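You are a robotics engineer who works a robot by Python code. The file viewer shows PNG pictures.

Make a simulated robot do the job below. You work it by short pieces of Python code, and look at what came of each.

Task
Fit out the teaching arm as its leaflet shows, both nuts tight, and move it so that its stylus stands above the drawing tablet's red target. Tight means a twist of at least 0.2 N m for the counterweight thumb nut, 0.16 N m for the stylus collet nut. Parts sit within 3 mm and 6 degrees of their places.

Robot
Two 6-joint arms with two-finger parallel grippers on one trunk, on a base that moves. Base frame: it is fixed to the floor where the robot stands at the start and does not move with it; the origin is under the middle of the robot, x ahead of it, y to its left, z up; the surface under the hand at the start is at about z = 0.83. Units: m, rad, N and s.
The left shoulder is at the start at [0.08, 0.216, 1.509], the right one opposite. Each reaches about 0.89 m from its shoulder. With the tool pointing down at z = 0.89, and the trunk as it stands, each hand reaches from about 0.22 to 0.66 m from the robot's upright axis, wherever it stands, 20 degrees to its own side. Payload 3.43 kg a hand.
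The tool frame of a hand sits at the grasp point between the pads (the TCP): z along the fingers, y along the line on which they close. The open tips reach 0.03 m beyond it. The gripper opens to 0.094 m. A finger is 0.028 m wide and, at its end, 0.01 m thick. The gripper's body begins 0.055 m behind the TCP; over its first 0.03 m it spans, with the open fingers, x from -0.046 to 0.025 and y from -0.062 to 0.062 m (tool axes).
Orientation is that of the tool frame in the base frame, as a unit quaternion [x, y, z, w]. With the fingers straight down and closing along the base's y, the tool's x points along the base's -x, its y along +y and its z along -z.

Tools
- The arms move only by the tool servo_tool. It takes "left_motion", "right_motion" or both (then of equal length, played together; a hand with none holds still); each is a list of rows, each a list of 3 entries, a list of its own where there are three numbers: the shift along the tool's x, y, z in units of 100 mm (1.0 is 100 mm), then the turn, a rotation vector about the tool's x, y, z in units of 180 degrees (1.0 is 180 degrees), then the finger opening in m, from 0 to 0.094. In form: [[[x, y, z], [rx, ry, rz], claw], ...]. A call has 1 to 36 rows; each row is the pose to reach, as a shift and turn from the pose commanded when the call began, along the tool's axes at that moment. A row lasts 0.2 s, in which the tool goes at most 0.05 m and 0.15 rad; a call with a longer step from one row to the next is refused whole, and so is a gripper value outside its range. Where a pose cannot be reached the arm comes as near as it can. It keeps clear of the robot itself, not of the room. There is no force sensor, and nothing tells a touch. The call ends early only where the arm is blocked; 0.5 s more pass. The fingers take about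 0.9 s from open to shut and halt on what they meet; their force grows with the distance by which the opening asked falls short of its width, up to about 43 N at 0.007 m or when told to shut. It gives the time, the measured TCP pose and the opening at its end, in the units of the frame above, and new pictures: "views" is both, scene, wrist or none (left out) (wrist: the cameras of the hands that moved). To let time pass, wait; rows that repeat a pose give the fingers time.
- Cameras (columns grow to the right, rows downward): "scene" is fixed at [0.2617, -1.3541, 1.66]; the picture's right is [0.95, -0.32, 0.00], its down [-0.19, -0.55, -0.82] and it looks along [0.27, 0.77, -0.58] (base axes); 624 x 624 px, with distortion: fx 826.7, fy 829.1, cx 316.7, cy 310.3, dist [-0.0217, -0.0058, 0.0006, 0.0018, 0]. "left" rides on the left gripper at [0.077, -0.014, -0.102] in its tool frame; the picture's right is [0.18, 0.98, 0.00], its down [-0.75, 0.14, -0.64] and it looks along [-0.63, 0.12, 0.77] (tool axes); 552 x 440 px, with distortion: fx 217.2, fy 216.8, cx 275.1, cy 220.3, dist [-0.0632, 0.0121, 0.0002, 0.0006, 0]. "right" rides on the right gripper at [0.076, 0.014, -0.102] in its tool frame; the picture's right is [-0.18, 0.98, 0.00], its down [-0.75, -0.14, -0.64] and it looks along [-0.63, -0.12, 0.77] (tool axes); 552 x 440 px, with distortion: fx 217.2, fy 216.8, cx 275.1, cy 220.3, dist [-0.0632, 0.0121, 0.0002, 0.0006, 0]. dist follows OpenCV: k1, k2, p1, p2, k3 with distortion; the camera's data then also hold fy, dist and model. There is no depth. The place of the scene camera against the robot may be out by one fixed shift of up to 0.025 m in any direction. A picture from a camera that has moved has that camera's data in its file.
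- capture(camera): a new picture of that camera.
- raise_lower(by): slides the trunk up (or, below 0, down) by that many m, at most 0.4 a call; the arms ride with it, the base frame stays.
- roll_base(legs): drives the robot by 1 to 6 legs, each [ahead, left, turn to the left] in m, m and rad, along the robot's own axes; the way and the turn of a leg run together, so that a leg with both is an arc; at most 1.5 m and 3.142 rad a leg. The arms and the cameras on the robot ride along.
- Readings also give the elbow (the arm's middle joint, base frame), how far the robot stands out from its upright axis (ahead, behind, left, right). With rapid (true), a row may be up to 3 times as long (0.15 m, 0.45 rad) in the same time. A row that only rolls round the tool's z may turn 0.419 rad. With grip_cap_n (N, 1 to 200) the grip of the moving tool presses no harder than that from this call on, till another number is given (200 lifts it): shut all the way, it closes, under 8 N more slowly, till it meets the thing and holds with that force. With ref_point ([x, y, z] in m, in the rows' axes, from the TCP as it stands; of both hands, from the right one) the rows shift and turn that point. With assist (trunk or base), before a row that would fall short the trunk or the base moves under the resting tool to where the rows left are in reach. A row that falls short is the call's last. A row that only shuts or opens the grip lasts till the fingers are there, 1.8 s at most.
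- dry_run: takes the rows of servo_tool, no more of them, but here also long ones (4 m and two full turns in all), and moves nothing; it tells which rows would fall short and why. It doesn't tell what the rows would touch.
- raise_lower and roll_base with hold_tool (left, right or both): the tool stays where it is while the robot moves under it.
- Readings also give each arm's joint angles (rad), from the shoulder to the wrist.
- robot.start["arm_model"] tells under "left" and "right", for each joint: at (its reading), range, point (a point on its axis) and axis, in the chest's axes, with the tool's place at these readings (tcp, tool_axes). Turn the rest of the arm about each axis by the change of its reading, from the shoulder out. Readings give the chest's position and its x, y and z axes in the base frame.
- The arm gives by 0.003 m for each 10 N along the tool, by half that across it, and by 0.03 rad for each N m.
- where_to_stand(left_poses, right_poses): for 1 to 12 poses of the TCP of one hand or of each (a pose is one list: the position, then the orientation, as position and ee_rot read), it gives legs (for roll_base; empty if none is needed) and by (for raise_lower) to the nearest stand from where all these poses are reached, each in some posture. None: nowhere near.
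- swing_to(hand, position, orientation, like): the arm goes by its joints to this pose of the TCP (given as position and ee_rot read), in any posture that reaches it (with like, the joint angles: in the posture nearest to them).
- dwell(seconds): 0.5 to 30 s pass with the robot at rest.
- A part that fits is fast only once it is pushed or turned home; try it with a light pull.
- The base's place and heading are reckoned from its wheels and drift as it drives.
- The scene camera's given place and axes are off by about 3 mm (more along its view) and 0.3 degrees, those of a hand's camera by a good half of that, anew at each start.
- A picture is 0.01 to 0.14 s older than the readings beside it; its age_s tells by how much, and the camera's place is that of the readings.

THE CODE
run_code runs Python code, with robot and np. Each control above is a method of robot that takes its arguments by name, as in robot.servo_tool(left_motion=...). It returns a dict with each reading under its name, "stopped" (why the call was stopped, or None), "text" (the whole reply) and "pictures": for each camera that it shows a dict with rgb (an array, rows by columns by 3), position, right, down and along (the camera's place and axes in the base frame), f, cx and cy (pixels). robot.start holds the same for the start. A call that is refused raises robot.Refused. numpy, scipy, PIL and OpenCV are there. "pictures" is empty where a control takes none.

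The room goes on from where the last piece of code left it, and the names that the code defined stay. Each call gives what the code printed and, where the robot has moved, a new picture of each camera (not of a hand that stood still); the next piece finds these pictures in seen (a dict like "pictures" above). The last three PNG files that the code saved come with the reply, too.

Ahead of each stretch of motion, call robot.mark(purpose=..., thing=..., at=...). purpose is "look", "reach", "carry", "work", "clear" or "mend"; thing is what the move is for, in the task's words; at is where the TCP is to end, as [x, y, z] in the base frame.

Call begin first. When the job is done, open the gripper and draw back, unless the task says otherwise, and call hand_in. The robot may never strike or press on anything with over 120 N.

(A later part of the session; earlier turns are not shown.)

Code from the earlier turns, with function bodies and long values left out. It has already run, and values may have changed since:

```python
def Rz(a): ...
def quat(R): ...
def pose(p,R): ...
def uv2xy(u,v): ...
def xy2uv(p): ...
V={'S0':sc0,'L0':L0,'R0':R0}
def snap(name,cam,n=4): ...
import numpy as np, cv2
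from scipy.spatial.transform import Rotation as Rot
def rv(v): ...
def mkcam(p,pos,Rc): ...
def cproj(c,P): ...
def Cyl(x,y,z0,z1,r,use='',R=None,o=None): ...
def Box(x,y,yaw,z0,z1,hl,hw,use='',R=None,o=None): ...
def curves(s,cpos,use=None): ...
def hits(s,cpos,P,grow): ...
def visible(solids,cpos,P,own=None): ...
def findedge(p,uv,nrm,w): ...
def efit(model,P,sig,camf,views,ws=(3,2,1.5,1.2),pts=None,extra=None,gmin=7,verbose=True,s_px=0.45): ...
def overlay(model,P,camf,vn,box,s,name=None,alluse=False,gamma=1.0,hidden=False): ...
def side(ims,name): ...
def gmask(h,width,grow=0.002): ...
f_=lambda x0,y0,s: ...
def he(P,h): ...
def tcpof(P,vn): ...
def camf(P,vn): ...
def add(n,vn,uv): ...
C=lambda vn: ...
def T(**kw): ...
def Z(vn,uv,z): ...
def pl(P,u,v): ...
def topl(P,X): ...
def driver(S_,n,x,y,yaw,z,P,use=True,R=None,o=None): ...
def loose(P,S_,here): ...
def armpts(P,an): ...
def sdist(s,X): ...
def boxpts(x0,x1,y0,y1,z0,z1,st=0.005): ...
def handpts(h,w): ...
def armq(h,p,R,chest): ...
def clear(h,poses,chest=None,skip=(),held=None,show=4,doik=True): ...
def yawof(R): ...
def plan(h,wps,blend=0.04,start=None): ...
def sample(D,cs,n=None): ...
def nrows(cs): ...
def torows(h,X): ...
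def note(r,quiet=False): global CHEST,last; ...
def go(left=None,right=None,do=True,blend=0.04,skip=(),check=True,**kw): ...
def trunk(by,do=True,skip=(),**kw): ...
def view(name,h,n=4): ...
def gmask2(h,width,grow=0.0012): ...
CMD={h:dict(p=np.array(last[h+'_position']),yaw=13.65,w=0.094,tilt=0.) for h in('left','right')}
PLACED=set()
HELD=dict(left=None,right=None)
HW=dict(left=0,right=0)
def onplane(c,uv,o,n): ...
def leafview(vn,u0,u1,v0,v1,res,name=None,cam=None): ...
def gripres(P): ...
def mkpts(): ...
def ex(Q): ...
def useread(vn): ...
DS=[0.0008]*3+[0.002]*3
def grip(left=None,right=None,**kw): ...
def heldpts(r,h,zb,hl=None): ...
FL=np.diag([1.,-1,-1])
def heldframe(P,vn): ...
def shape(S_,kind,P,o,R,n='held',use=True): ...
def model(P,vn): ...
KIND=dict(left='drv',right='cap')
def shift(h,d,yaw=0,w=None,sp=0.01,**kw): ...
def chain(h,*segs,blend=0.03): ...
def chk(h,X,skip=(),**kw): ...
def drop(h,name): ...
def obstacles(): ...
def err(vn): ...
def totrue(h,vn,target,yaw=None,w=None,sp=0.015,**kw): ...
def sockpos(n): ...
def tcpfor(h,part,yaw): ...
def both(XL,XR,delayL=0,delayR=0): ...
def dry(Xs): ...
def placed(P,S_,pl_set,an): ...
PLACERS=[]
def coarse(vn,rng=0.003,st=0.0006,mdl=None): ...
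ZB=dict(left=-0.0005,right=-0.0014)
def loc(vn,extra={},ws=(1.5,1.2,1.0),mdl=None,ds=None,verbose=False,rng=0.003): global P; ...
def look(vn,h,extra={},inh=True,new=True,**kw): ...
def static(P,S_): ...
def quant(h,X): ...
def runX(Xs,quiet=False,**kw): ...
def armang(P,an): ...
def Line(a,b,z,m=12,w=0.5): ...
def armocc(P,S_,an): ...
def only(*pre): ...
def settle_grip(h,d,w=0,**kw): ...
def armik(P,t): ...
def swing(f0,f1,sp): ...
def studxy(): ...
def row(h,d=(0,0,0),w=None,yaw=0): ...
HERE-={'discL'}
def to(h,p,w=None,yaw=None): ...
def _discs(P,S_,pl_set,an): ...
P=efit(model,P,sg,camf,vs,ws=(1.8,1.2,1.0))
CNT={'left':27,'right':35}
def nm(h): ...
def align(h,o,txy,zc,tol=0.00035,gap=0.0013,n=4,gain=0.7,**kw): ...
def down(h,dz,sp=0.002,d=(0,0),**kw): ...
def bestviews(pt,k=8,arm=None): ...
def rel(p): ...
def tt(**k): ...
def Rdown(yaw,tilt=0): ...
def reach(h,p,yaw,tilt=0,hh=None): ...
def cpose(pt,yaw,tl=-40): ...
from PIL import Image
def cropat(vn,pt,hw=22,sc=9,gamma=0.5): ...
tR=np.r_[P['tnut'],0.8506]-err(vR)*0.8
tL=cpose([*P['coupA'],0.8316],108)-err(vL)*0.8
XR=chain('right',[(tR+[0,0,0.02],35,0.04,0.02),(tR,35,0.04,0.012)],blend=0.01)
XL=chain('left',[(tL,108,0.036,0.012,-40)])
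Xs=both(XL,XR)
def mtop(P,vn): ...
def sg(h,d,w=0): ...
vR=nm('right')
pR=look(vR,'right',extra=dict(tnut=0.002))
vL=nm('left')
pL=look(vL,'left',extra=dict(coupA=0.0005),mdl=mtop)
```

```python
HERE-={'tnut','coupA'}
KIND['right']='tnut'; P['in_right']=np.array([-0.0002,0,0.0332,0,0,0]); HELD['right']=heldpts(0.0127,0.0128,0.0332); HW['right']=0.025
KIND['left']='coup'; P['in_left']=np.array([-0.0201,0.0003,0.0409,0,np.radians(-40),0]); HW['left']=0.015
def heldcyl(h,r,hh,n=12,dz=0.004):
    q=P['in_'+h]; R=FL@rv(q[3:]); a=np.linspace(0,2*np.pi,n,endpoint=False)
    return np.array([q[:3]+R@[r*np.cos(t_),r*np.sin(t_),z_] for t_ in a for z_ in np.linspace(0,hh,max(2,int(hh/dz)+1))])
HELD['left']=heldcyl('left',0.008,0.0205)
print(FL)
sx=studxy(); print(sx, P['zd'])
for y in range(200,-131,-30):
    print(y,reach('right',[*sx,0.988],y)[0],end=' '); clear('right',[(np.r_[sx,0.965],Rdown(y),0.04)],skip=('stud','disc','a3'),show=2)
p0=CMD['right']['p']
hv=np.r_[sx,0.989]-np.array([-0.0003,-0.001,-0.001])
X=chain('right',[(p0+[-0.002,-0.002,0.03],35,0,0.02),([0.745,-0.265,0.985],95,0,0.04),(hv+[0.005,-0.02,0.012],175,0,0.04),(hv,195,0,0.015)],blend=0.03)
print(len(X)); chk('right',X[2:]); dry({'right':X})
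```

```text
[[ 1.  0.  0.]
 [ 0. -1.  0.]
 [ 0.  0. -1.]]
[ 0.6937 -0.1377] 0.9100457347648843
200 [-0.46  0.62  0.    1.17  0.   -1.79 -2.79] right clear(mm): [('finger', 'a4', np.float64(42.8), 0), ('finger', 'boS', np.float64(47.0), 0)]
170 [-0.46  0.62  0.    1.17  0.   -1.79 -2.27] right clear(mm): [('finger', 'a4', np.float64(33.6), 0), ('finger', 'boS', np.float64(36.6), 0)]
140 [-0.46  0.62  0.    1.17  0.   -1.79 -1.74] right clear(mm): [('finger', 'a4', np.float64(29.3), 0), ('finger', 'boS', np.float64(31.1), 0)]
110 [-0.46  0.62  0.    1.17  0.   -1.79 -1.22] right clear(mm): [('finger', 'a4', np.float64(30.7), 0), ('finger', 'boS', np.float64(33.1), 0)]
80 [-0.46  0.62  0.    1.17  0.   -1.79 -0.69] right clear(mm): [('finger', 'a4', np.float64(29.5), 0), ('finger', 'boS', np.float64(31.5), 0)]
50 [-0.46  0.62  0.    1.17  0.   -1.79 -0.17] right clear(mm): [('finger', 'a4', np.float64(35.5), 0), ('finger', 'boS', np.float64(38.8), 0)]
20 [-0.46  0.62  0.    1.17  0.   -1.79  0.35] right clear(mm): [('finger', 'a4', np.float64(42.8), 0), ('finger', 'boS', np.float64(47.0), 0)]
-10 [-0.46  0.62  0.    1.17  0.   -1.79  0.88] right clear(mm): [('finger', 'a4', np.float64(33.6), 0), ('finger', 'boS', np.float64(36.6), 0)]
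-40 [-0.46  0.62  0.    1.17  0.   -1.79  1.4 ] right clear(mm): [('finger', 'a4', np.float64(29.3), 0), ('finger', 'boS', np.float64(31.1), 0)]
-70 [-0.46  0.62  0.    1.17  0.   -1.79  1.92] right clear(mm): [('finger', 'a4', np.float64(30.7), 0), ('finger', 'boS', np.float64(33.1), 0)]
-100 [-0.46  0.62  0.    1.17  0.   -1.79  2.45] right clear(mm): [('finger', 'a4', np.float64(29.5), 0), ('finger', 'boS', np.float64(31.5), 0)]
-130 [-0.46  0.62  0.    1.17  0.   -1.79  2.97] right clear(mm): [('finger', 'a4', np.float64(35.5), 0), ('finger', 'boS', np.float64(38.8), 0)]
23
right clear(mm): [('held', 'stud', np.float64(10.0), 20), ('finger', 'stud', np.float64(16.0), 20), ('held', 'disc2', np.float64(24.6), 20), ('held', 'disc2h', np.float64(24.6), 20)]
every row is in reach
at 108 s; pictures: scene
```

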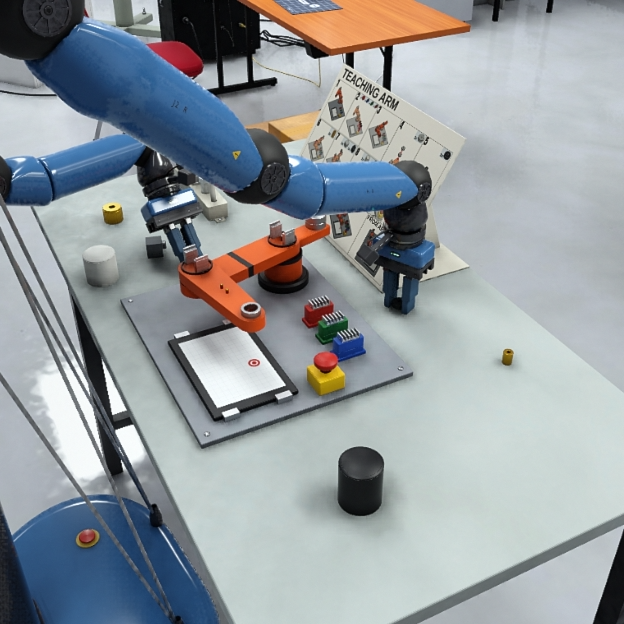

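```python
P['in_left'][4]=np.radians(40); print(heldframe(P,'L38')[1].round(3)); HELD['left']=heldcyl('left',0.008,0.0205)
robot.mark(purpose='carry',thing='counterweight thumb nut',at=np.r_[sx,0.975].tolist())
runX({'right':X})
vR=nm('right'); o=look(vR,'right',extra=dict(an5=[0.0005,1e-5]))
print('err',((o[:2]-studxy())*1000).round(2))
overlay(model,P,camf,vR,(180,110,380,260),5,'a.png',gamma=0.6)
overlay(model,P,camf,vR,(0,0,552,300),2,'b.png')
```

```text
[[ 0.307  0.952 -0.005]
 [-0.952  0.307  0.   ]
 [ 0.002  0.005  1.   ]]
t 113.2 stopped None trunk 0.075
L cmd [ 0.4717 -0.0649  0.8605] yaw 108.0 | meas-cmd mm [ 0.9 -2.3  2.9] mrad [ 1.5 -2.  -0.6] w 0.0146
R cmd [ 0.694  -0.1367  0.99  ] yaw 195.0 | meas-cmd mm [-0.9 -1.5 -0.5] mrad [-1.7 -2.2 -3.2] w 0.0246
R39 true [ 0.6939 -0.1384  0.9889] true-cmd [-0.1 -1.7 -1.1] [-2.6  1.2 -5.2] true-read [ 0.8 -0.2  0.8 -0.9  3.5 -2. ] {'an5': array([ 3.5446, -1.2598]), 'in_right': array([-0.0003,  0.0001,  0.0332,  0.    ,  0.    , -0.    ])} n 426
  held part at [ 0.6936 -0.1386  0.9557] yaw -165.3
err [-0.1 -0.9]
at 113 s; pictures: scene, right, a.png, b.png
```

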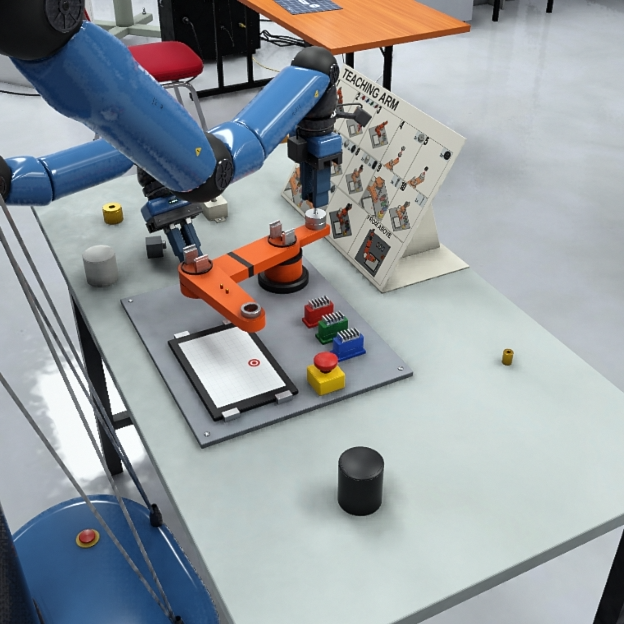

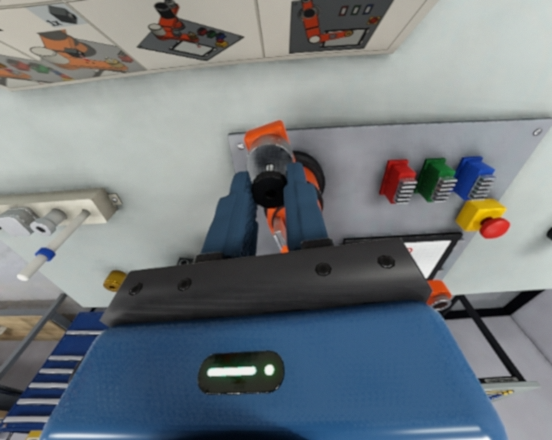

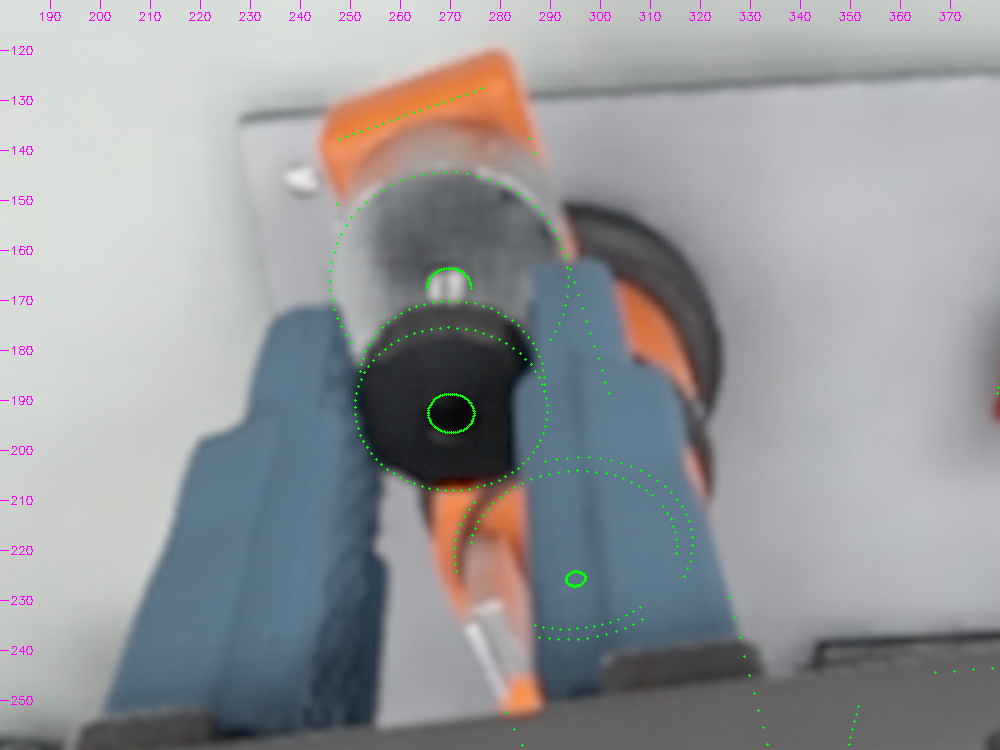

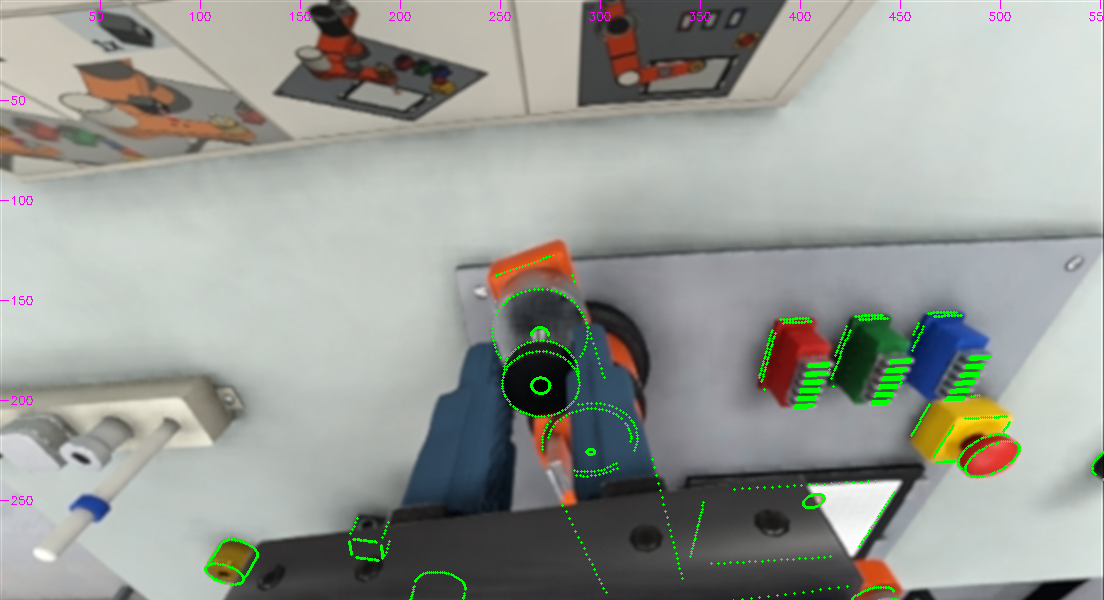

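```python
kw=dict(extra=dict(an5=[0.0005,1e-5]),inh=False)
o=align('right',o,studxy,0.9475,n=3,**kw)
vR='R%d'%CNT['right'] if isinstance(CNT,dict) and 'right' in CNT else None
print(CNT,vR)
vR=[v for v in V if v[0]=='R'][-1]
overlay(model,P,camf,vR,(220,125,330,225),9,'a.png',gamma=0.6)
```

```text
R40 true [ 0.694  -0.1369  0.9844] true-cmd [-0.1 -0.8 -0.8] [-2.8  0.1  0.2] true-read [ 1.6  0.5  0.4  0.9  2.6 -2.9] {'an5': array([ 3.5446, -1.2598])} n 429
  held part at [ 0.6937 -0.1372  0.9512] yaw -164.99
   err mm [-0.    0.57] gap 3.7
R41 true [ 0.6936 -0.1378  0.9822] true-cmd [-0.5 -1.3 -1.3] [-3.2  0.2  1.5] true-read [ 1.3  0.4  0.8  0.5  2.7 -1.6] {'an5': array([ 3.5446, -1.2598])} n 418
  held part at [ 0.6933 -0.138   0.949 ] yaw -164.92
   err mm [-0.4  -0.28] gap 1.5
R42 true [ 0.6936 -0.1378  0.9822] true-cmd [-0.8 -1.5 -1.1] [-3.1  0.2  1.5] true-read [ 1.3  0.4  0.8  0.6  2.7 -1.6] {'an5': array([ 3.5447, -1.2598])} n 419
  held part at [ 0.6933 -0.1381  0.949 ] yaw -164.91
   err mm [-0.36 -0.36] gap 1.5
{'left': 38, 'right': 42} R42
at 115 s; pictures: scene, right, a.png
```

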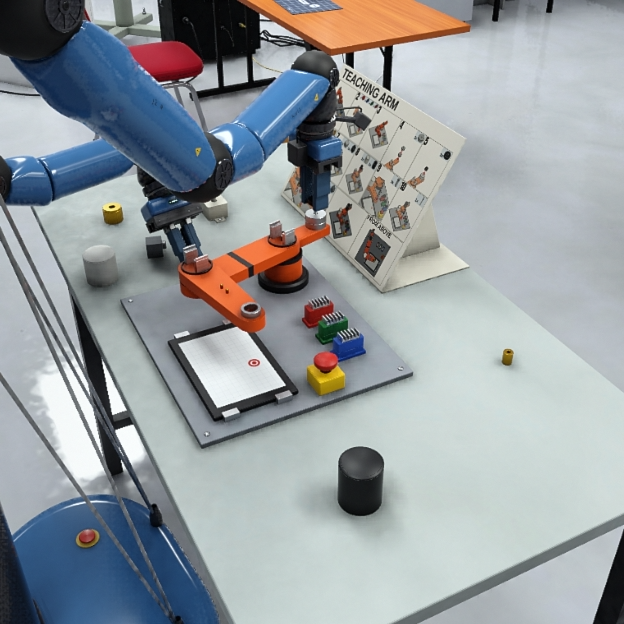

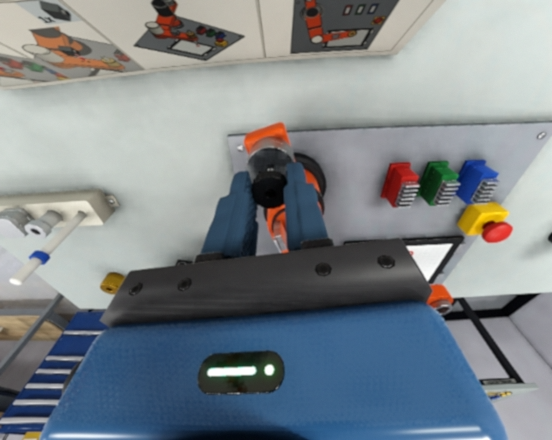

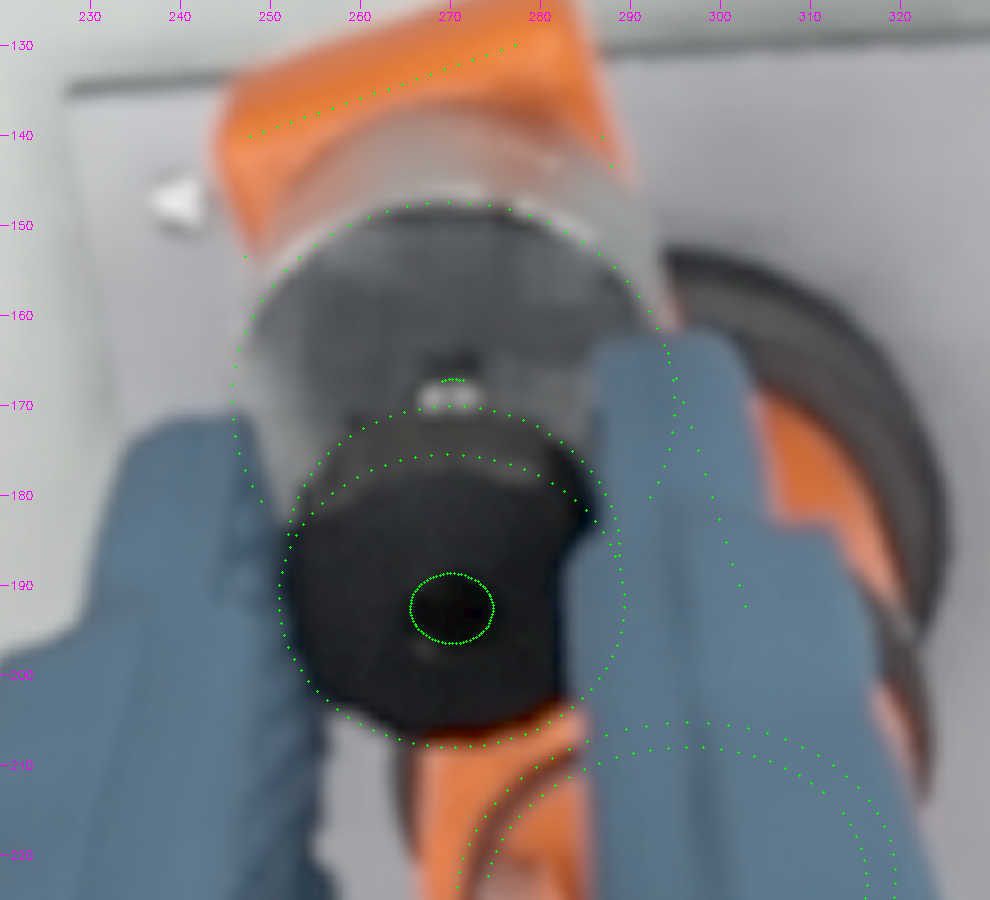

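```python
down('right',0.0045,sp=0.0015,d=(0.0001,0.0001))
o=look(nm('right'),'right',**kw); print('err',((o[:2]-studxy())*1000).round(2),'z',o[2].round(4))
```

```text
t 116.0 stopped None trunk 0.075
L cmd [ 0.4717 -0.0649  0.8605] yaw 108.0 | meas-cmd mm [ 1.  -2.3  2.9] mrad [ 0.1 -1.8 -3.7] w 0.0146
R cmd [ 0.6945 -0.1362  0.9789] yaw 195.0 | meas-cmd mm [-1.9 -2.2  0.1] mrad [-4.  -0.5  3. ] w 0.0246
R43 true [ 0.6941 -0.1376  0.9776] true-cmd [-0.3 -1.4 -1.3] [-3.2  1.4  1.8] true-read [ 1.5  0.8 -0.   0.8  1.9 -1.3] {'an5': array([ 3.5447, -1.2598])} n 417
  held part at [ 0.6938 -0.1378  0.9444] yaw -164.9
err [ 0.13 -0.1 ] z 0.9444
at 116 s; pictures: scene, right
```

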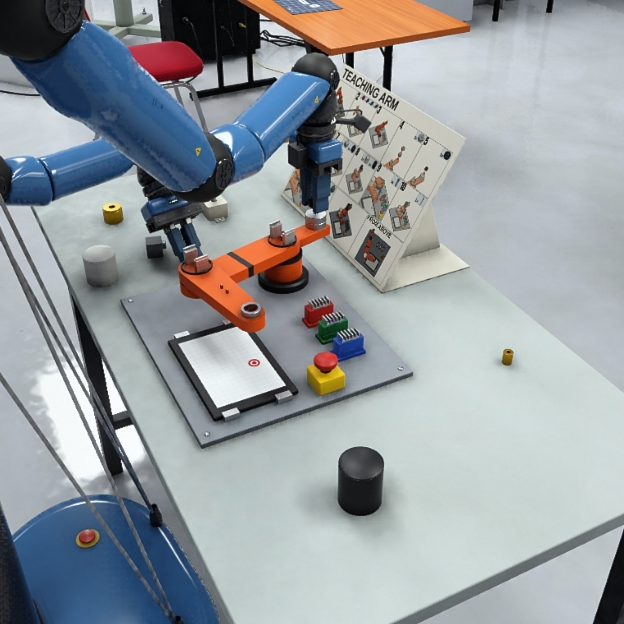

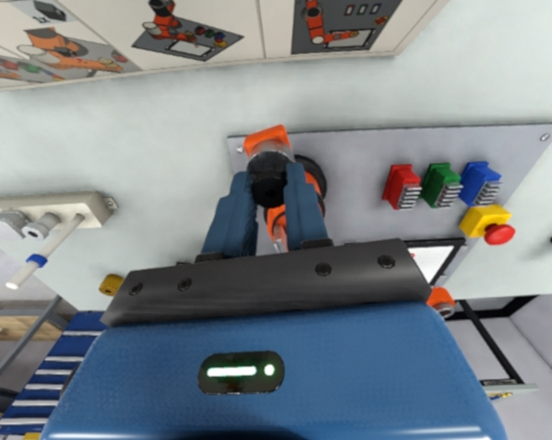

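```python
down('right',0.004,sp=0.002)
o=look(nm('right'),'right',**kw); print('err',((o[:2]-studxy())*1000).round(2),'z',o[2].round(4))
```

```text
t 116.6 stopped None trunk 0.075
L cmd [ 0.4717 -0.0649  0.8605] yaw 108.0 | meas-cmd mm [ 1.  -2.3  2.9] mrad [ 0.1 -1.8 -3.7] w 0.0146
R cmd [ 0.6945 -0.1362  0.9749] yaw 195.0 | meas-cmd mm [-2.4 -1.8 -0.6] mrad [-3.7 -2.5  3. ] w 0.0246
R44 true [ 0.6927 -0.1373  0.9748] true-cmd [-1.8 -1.1 -0.1] [-1.7 -4.9  2.8] true-read [ 0.6  0.7  1.9  2.1 -2.4 -0.3] {'an5': array([ 3.5447, -1.2598])} n 394
  held part at [ 0.6926 -0.1375  0.9416] yaw -164.84
err [-1.12  0.24] z 0.9416
at 117 s; pictures: scene, right
```

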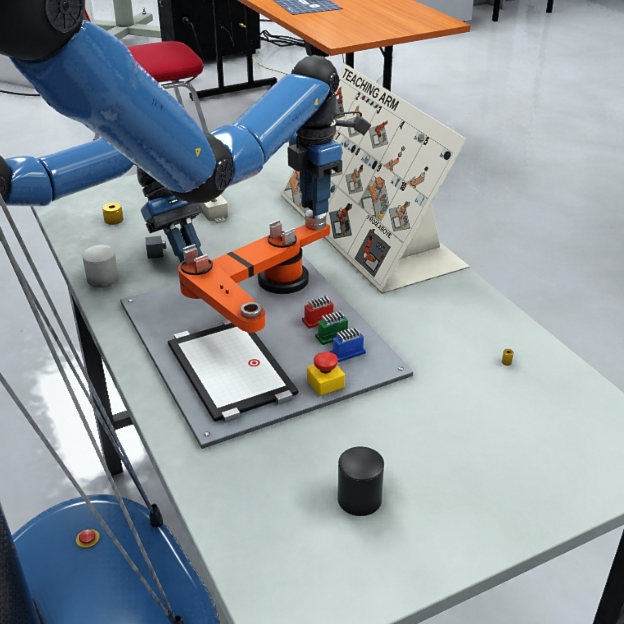

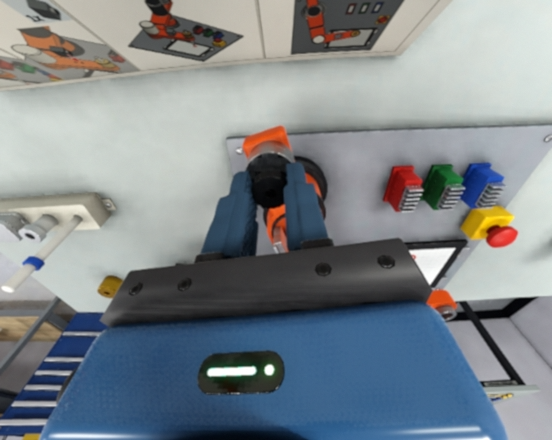

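```python
def relook(vn,prev,mdl=None,extra={},ws=(2,1.5,1.2,1.0),dz=0):
    global P
    v=V[vn]; c=v['cmd']; cp=V[prev]['cmd']; pp,Rp=tcpof(P,prev)
    p0=pp+(c['p']-cp['p'])+[0,0,dz]; R0=Rp@Rdown(cp['yaw'],cp['tilt']).T@Rdown(c['yaw'],c['tilt'])
    P['d:'+vn]=np.r_[p0-v['tcp'][0],Rot.from_matrix(R0@v['tcp'][1].T).as_rotvec()]
    P=efit(mdl or model,P,dict({'d:'+vn:0.02},**extra),camf,[vn],ws=ws,verbose=True,extra=lambda Q:Q['d:'+vn]/np.array(DS),s_px=0.6)
    p,R=tcpof(P,vn); dr=(Rot.from_matrix(R@Rdown(c['yaw'],c['tilt']).T)).as_rotvec()
    print(vn,'true',p.round(4),'true-cmd',((p-c['p'])*1000).round(1),(dr*1000).round(1),'true-read',(P['d:'+vn]*1000).round(1),'n',sum(len(o[1]) for o in efit.obs[vn]))
    return heldframe(P,vn)[0] if V[vn].get('held') else p
overlay(model,P,camf,'R44',(200,110,530,260),3,'a.png',gamma=0.8)
o=relook('R44','R43'); print(o)
overlay(model,P,camf,'R44',(200,110,530,260),3,'b.png',gamma=0.8)
```

```text
{'R44': (404, 0.39)}
  d:R44 [ 0.0017  0.0002  0.0006  0.001   0.0024 -0.0014] +- [0.14 0.16 0.26 0.62 1.05 0.45]
R44 true [ 0.6938 -0.1378  0.9735] true-cmd [-0.7 -1.6 -1.4] [-2.7 -0.1  1.6] true-read [ 1.7  0.2  0.6  1.   2.4 -1.4] n 404
[ 0.6936 -0.138   0.9403]
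at 117 s; pictures: a.png, b.png
```

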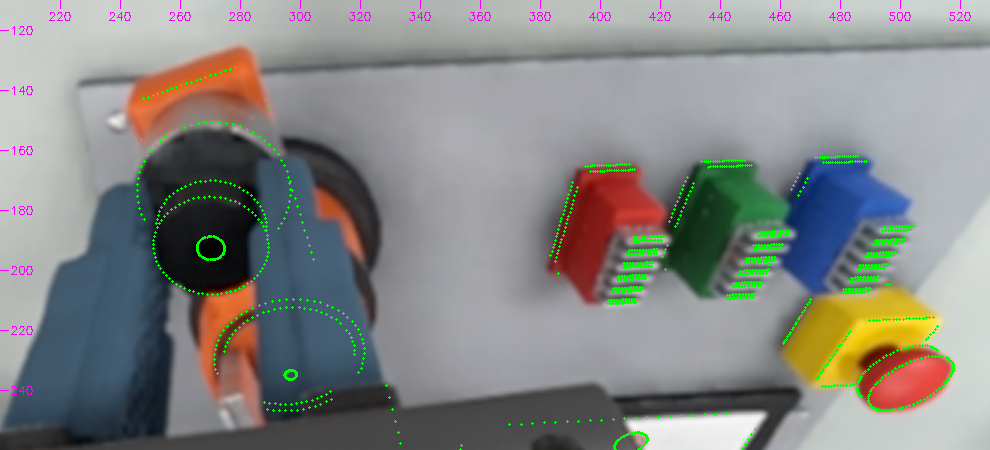

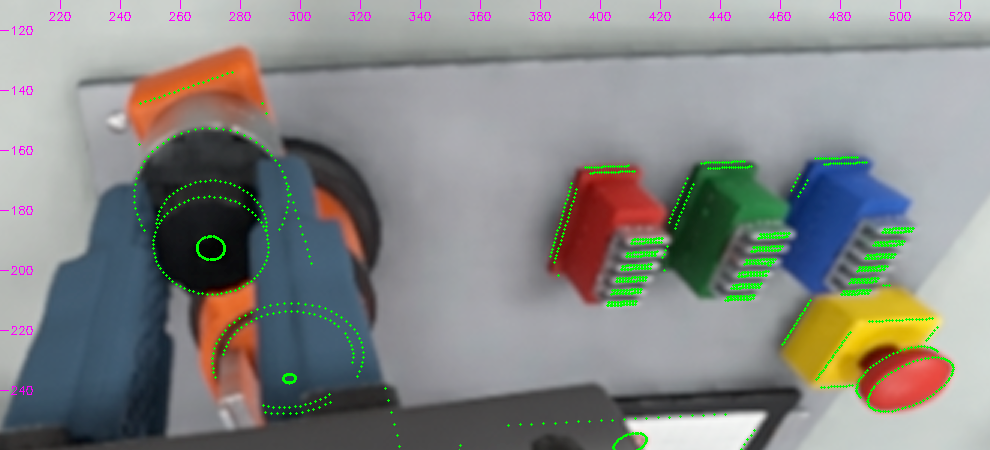

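```python
def track(h,mdl=None,extra={},dz=0,**k):
    prev=[v for v in V if v[0]==h[0].upper()][-1]; vn=nm(h); view(vn,h); V[vn]['held']=KIND[h]
    v=V[vn]; v['tcp']=(v['read']+[0,0,ZB[h]],Rot.from_quat(v['readq']).as_matrix())
    o=relook(vn,prev,mdl,extra,dz=dz,**k); print('   held/tcp',o.round(4)); return o
down('right',0.004,sp=0.002)
o=track('right')
```

```text
t 117.2 stopped None trunk 0.075
L cmd [ 0.4717 -0.0649  0.8605] yaw 108.0 | meas-cmd mm [ 1.2 -2.   2.9] mrad [ 0.7  0.1 -2.6] w 0.0146
R cmd [ 0.6945 -0.1362  0.9709] yaw 195.0 | meas-cmd mm [-2.9 -2.1  1.3] mrad [-3.4 -4.5  3. ] w 0.0246
{'R45': (400, 0.39)}
  d:R45 [ 0.0025  0.0008 -0.0004  0.0008  0.0027 -0.0008] +- [0.14 0.18 0.26 0.61 1.05 0.47]
R45 true [ 0.6941 -0.1375  0.9704] true-cmd [-0.4 -1.3 -0.5] [-2.7 -1.8  2.2] true-read [ 2.5  0.8 -0.4  0.8  2.7 -0.8] n 400
   held/tcp [ 0.6939 -0.1377  0.9372]
at 117 s; pictures: scene, right
```

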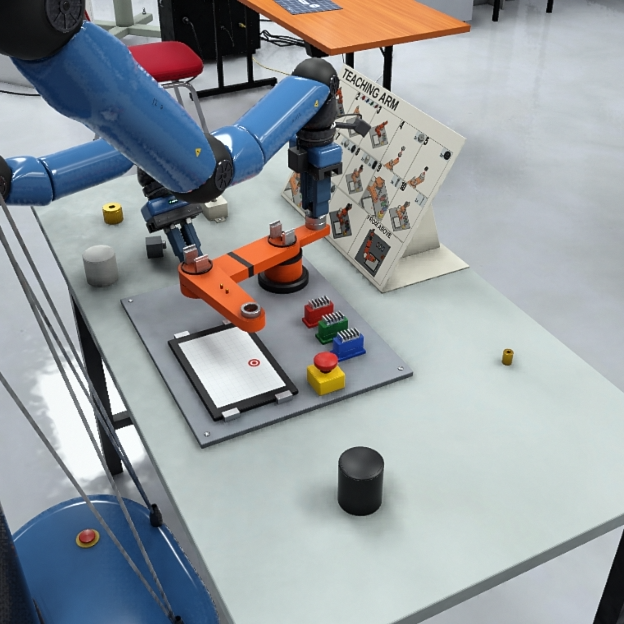

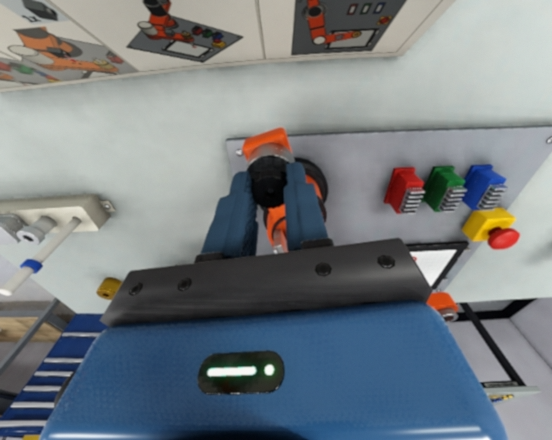

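```python
down('right',0.002,sp=0.002)
o=track('right',dz=0.001)
```

```text
t 117.5 stopped None trunk 0.075
L cmd [ 0.4717 -0.0649  0.8605] yaw 108.0 | meas-cmd mm [ 0.9 -2.5  3. ] mrad [ 1.3 -0.3 -4.1] w 0.0146
R cmd [ 0.6945 -0.1362  0.9689] yaw 195.0 | meas-cmd mm [-2.9 -2.1  3.3] mrad [-3.4 -4.5  3. ] w 0.0246
{'R46': (400, 0.4)}
  d:R46 [ 0.0025  0.0008 -0.0004  0.0012  0.0015 -0.0011] +- [0.14 0.18 0.26 0.61 1.05 0.47]
R46 true [ 0.6941 -0.1375  0.9704] true-cmd [-0.4 -1.3  1.5] [-2.2 -3.   2. ] true-read [ 2.5  0.8 -0.4  1.2  1.5 -1.1] n 400
   held/tcp [ 0.6939 -0.1377  0.9372]
at 118 s; pictures: scene
```

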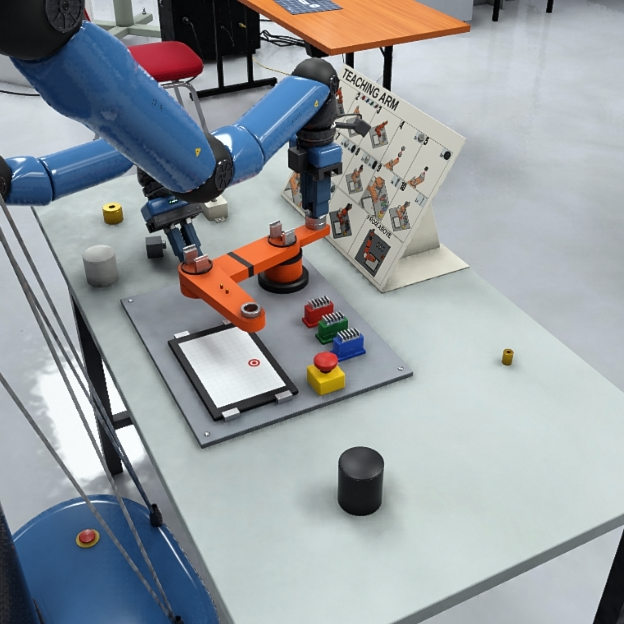

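```python
def spin(h,dyaw,dz=0,step=20,**k):
    n=max(1,int(np.ceil(abs(dyaw)/step)))
    return runX({h:np.array([row(h,(0,0,dz*(j+1)/n),yaw=dyaw*(j+1)/n) for j in range(n)])},**k)
robot.mark(purpose='work',thing='counterweight thumb nut',at=np.r_[studxy(),0.9655].tolist())
r=spin('right',-172,grip_cap_n=22)
print(r['right_joint angles'])
o=track('right',dz=-0.001)
vR=[v for v in V if v[0]=='R'][-1]
overlay(model,P,camf,vR,(180,0,400,260),4,'a.png',gamma=0.7)
```

```text
t 119.7 stopped None trunk 0.075
L cmd [ 0.4717 -0.0649  0.8605] yaw 108.0 | meas-cmd mm [ 1.3 -1.9  2.9] mrad [-0.  -0.9 -1.1] w 0.0146
R cmd [ 0.6945 -0.1362  0.9689] yaw 23.0 | meas-cmd mm [-0.6  0.2  1.3] mrad [ 3.2 -5.5  3.2] w 0.0243
[-0.471, 0.604, 0.0, 1.143, -0.002, -1.74, 0.304]
{'R47': (220, 0.29)}
  d:R47 [-0.0004 -0.0018  0.0003 -0.0015 -0.0005  0.0019] +- [0.1  0.12 0.34 1.15 1.15 0.46]
R47 true [ 0.6935 -0.1378  0.9691] true-cmd [-1.  -1.6  0.3] [ 1.6 -6.   5.1] true-read [-0.4 -1.8  0.3 -1.5 -0.5  1.9] n 220
   held/tcp [ 0.694  -0.1376  0.9359]
at 120 s; pictures: scene, right, a.png
```

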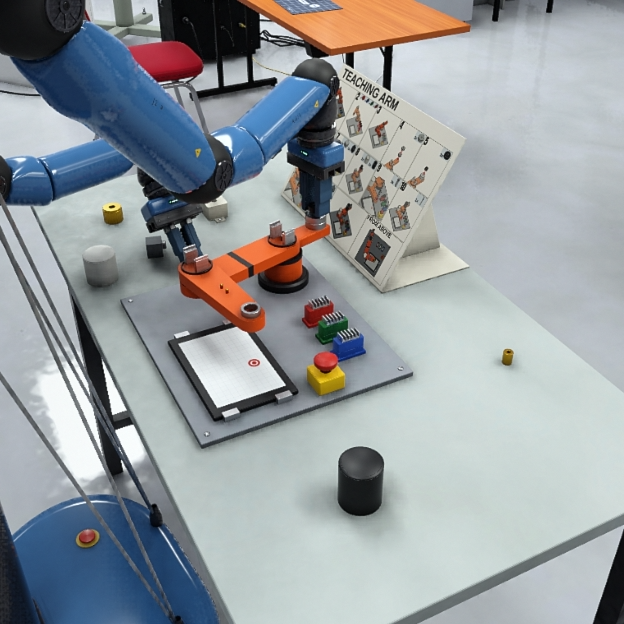

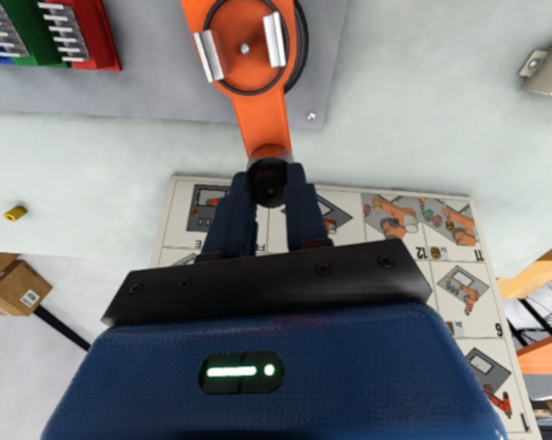

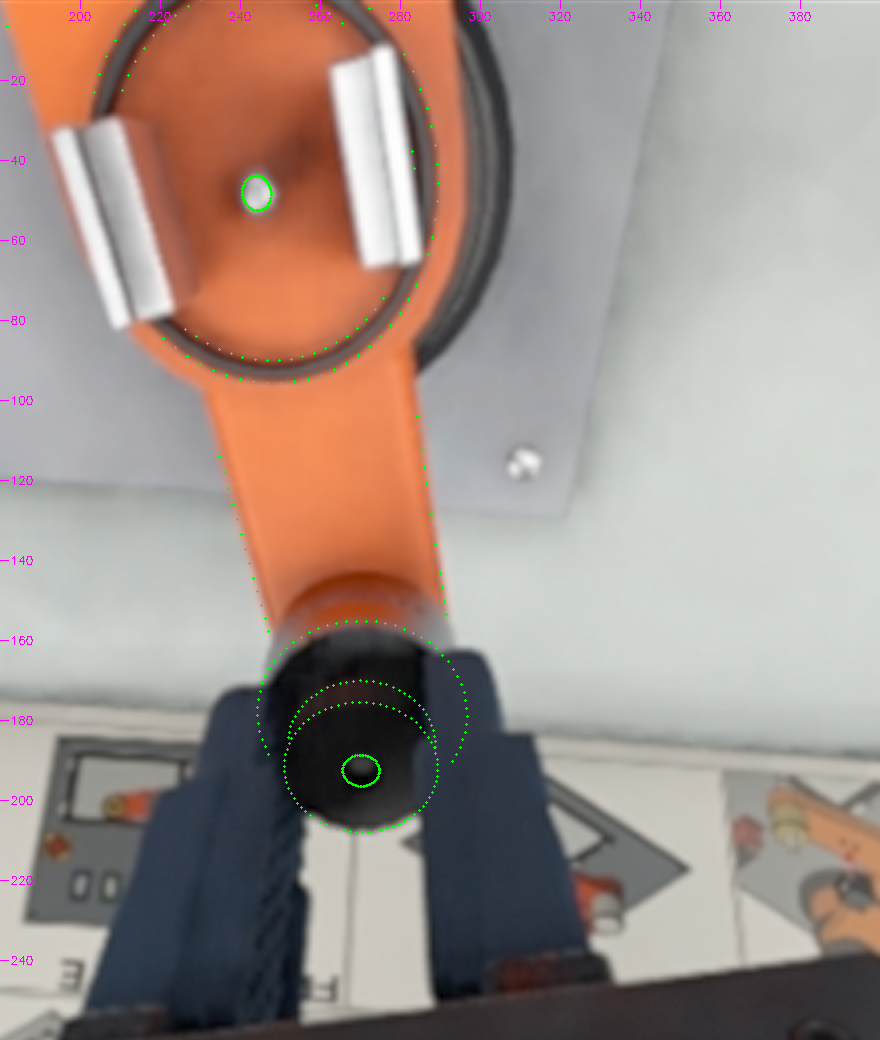

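```python
r=spin('right',-148,dz=-0.0012)
print(r['right_joint angles'])
o=track('right')
```

```text
t 121.7 stopped None trunk 0.075
L cmd [ 0.4717 -0.0649  0.8605] yaw 108.0 | meas-cmd mm [ 0.8 -2.2  2.9] mrad [-0.4 -1.4 -2.2] w 0.0146
R cmd [ 0.6945 -0.1362  0.9677] yaw -125.0 | meas-cmd mm [-2.3 -1.8  3.4] mrad [ 1.  -6.2  4.9] w 0.0243
[-0.469, 0.604, 0.0, 1.141, -0.002, -1.74, 2.883]
{'R48': (175, 0.2)}
  d:R48 [ 0.0012  0.0007 -0.0009 -0.0007  0.      0.0004] +- [0.18 0.16 0.19 0.83 0.8  0.41]
R48 true [ 0.6934 -0.1373  0.9688] true-cmd [-1.  -1.1  1.1] [ 0.3 -6.2  5.3] true-read [ 1.2  0.7 -0.9 -0.7  0.   0.4] n 175
   held/tcp [ 0.6935 -0.1376  0.9356]
at 122 s; pictures: scene, right
```

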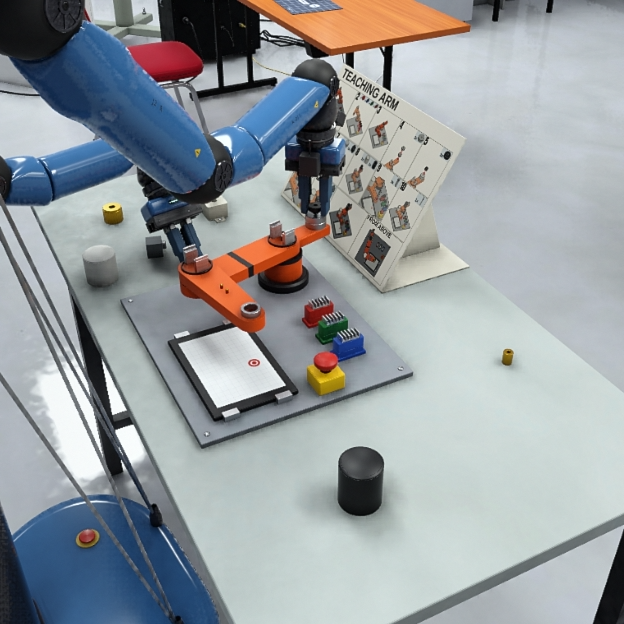

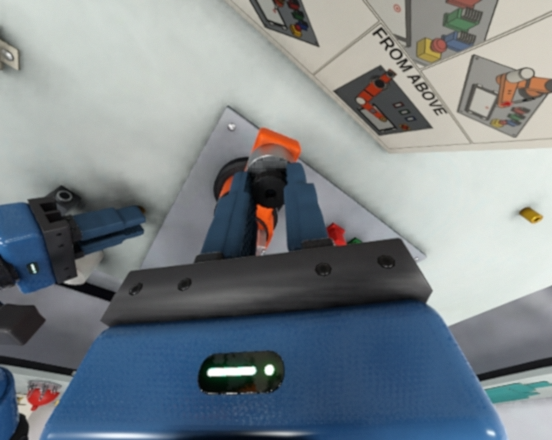

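```python
def rewind(h,yaw1,wopen,dz,wclose=0,d=(0,0),**k):
    c=CMD[h]; x=np.r_[c['p']+[d[0],d[1],dz],c['yaw'],c['w'],c['tilt']]; x2=x.copy(); x2[4]=wopen
    n=int(np.ceil(abs(yaw1-c['yaw'])/23.5)); R_=[x,x2]
    for j in range(n): y=x2.copy(); y[3]=c['yaw']+(yaw1-c['yaw'])*(j+1)/n; R_.append(y)
    if wclose is not None: y=y.copy(); y[4]=wclose; R_.append(y)
    return runX({h:np.array(R_)},**k)
r=rewind('right',203,0.036,0.002,wclose=None,d=(-0.0002,-0.0002))
KIND['right']=None
def _tn(P,S_,pl_set,an):
    if 'tnut' in pl_set:
        s,e,t,d1,d2=armpts(P,armang(P,an)); shape(S_,'tnut',P,np.r_[s-P['ad'][6]*d1,P['ztn']],np.eye(3),'ptn')
PLACERS.append(_tn); P['ztn']=0.9356; PLACED.add('tnut')
p=track('right',extra=dict(ztn=0.002),dz=-0.002)
vR=[v for v in V if v[0]=='R'][-1]
overlay(model,P,camf,vR,(220,125,330,225),9,'a.png',gamma=0.6)
```

```text
t 125.6 stopped None trunk 0.075
L cmd [ 0.4717 -0.0649  0.8605] yaw 108.0 | meas-cmd mm [ 1.  -2.3  2.9] mrad [ 1.7 -2.9 -3.2] w 0.0146
R cmd [ 0.6943 -0.1364  0.9697] yaw 203.0 | meas-cmd mm [-0.9 -2.9 -0.3] mrad [-0.8  3.9  5.5] w 0.0364
{'R49': (504, 0.32)}
  d:R49 [ 0.      0.0013  0.0009  0.0011  0.0013 -0.0014] +- [0.1  0.09 0.19 0.36 0.8  0.27]
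  ztn 0.9354 +- [0.27]
R49 true [ 0.6934 -0.138   0.9689] true-cmd [-0.8 -1.6 -0.7] [0.3 5.2 4.1] true-read [ 0.   1.3  0.9  1.1  1.3 -1.4] n 504
   held/tcp [ 0.6934 -0.138   0.9689]
at 126 s; pictures: scene, right, a.png
```

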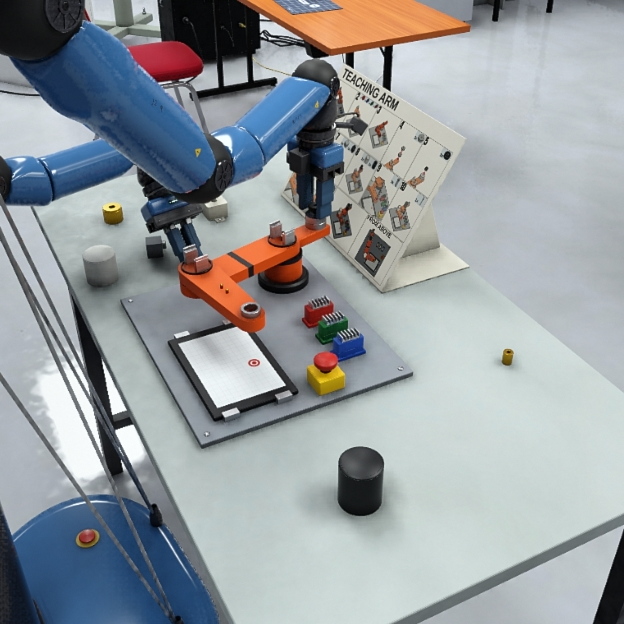

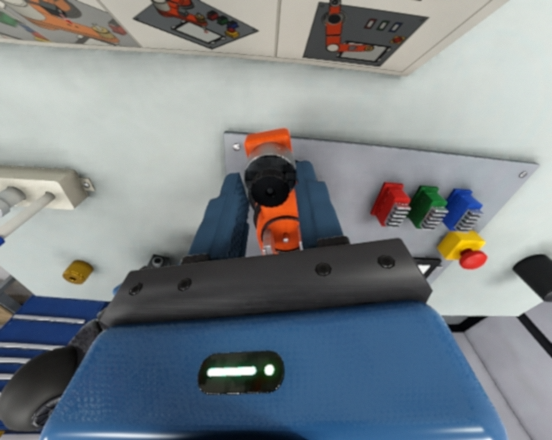

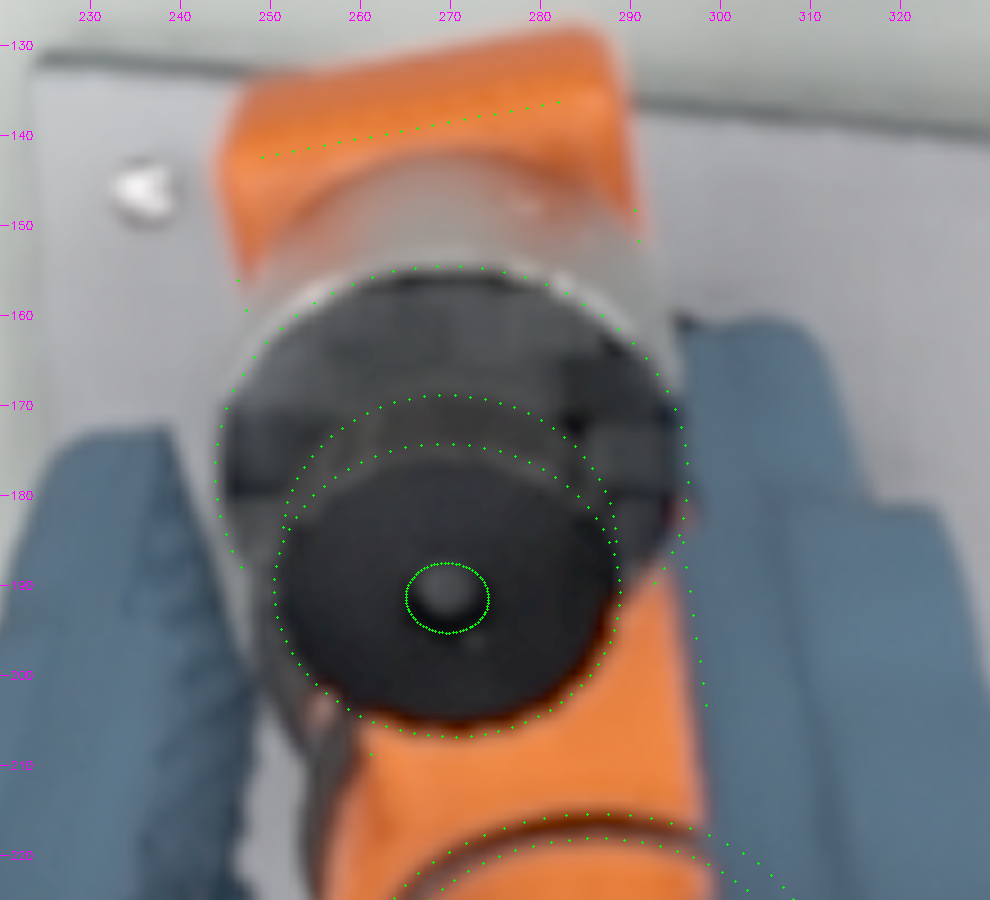

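```python
def stroke(h,yaw1,dz,w=0,step=22,pre=0,**k):
    c=CMD[h]; x=np.r_[c['p'],c['yaw'],w,c['tilt']]; R_=[x] if abs(c['w']-w)>1e-4 else []
    n=int(np.ceil(abs(yaw1-c['yaw'])/step))
    for j in range(n): y=x.copy(); y[3]=c['yaw']+(yaw1-c['yaw'])*(j+1)/n; y[2]+=dz*(j+1)/n+pre; R_.append(y)
    return runX({h:np.array(R_)},**k)
r=stroke('right',-125,-0.0018,pre=-0.0008)
print(r['right_joint angles'])
p=track('right',extra=dict(ztn=0.002))
```

```text
t 130.2 stopped None trunk 0.075
L cmd [ 0.4717 -0.0649  0.8605] yaw 108.0 | meas-cmd mm [ 1.1 -2.5  2.9] mrad [-0.4  1.7 -2.1] w 0.0146
R cmd [ 0.6943 -0.1364  0.9671] yaw -125.0 | meas-cmd mm [-1.8 -2.3  2. ] mrad [-4.5 -0.1 -4. ] w 0.0236
[-0.469, 0.607, 0.0, 1.131, 0.0, -1.742, 2.894]
{'R50': (155, 0.24)}
  d:R50 [ 0.0004  0.0007 -0.0013  0.0041  0.0037  0.0004] +- [0.16 0.13 0.2  0.82 0.79 0.39]
  ztn 0.934 +- [0.35]
R50 true [ 0.6929 -0.138   0.9664] true-cmd [-1.4 -1.6 -0.7] [-0.4  3.7 -3.6] true-read [ 0.4  0.7 -1.3  4.1  3.7  0.4] n 155
   held/tcp [ 0.6929 -0.138   0.9664]
at 130 s; pictures: scene, right
```

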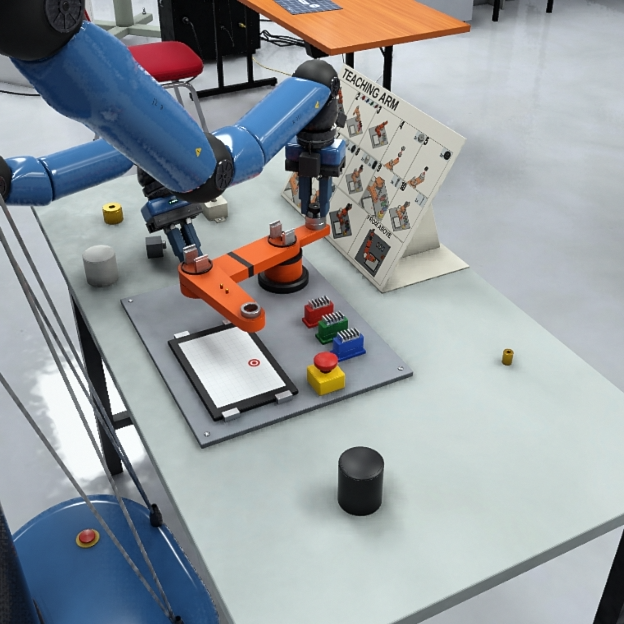

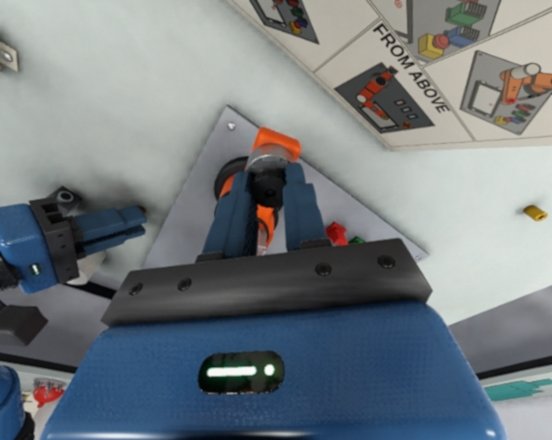

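```python
r=rewind('right',203,0.036,0.0002,wclose=None)
p=track('right',extra=dict(ztn=0.002))
r=stroke('right',93,-0.0006,pre=-0.0005)
print(r['right_joint angles'])
p=track('right',extra=dict(ztn=0.002))
```

```text
t 134.0 stopped None trunk 0.075
L cmd [ 0.4717 -0.0649  0.8605] yaw 108.0 | meas-cmd mm [ 1.  -2.3  2.9] mrad [-0.  -0.9 -1.1] w 0.0146
R cmd [ 0.6943 -0.1364  0.9673] yaw 203.0 | meas-cmd mm [-1.6 -2.2  0.9] mrad [-2.8  3.5  1.2] w 0.0363
{'R51': (494, 0.27)}
  d:R51 [ 0.0003  0.0006  0.0005  0.0027 -0.0031 -0.0007] +- [0.11 0.1  0.2  0.38 0.85 0.29]
  ztn 0.937 +- [0.29]
R51 true [ 0.693  -0.138   0.9673] true-cmd [-1.2 -1.6  0.1] [-0.1  0.4  0.5] true-read [ 0.3  0.6  0.5  2.7 -3.1 -0.7] n 494
   held/tcp [ 0.693  -0.138   0.9673]
t 136.4 stopped None trunk 0.075
L cmd [ 0.4717 -0.0649  0.8605] yaw 108.0 | meas-cmd mm [-0.7 -1.3  3.1] mrad [-0.6 -0.5  0.4] w 0.0146
R cmd [ 0.6943 -0.1364  0.9662] yaw 93.0 | meas-cmd mm [-1.2 -1.3  0.7] mrad [ 2.8  0.1 -1.5] w 0.0245
[-0.469, 0.607, 0.0, 1.129, 0.002, -1.731, -0.913]
{'R52': (202, 0.22)}
  d:R52 [ 0.001  -0.0003 -0.0002  0.0026  0.0014 -0.0027] +- [0.1  0.11 0.29 1.06 1.17 0.52]
  ztn 0.9339 +- [0.3]
R52 true [ 0.6941 -0.138   0.9653] true-cmd [-0.2 -1.6 -0.9] [ 5.4  1.5 -4.2] true-read [ 1.  -0.3 -0.2  2.6  1.4 -2.7] n 202
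   held/tcp [ 0.6941 -0.138   0.9653]
at 136 s; pictures: scene, right
```

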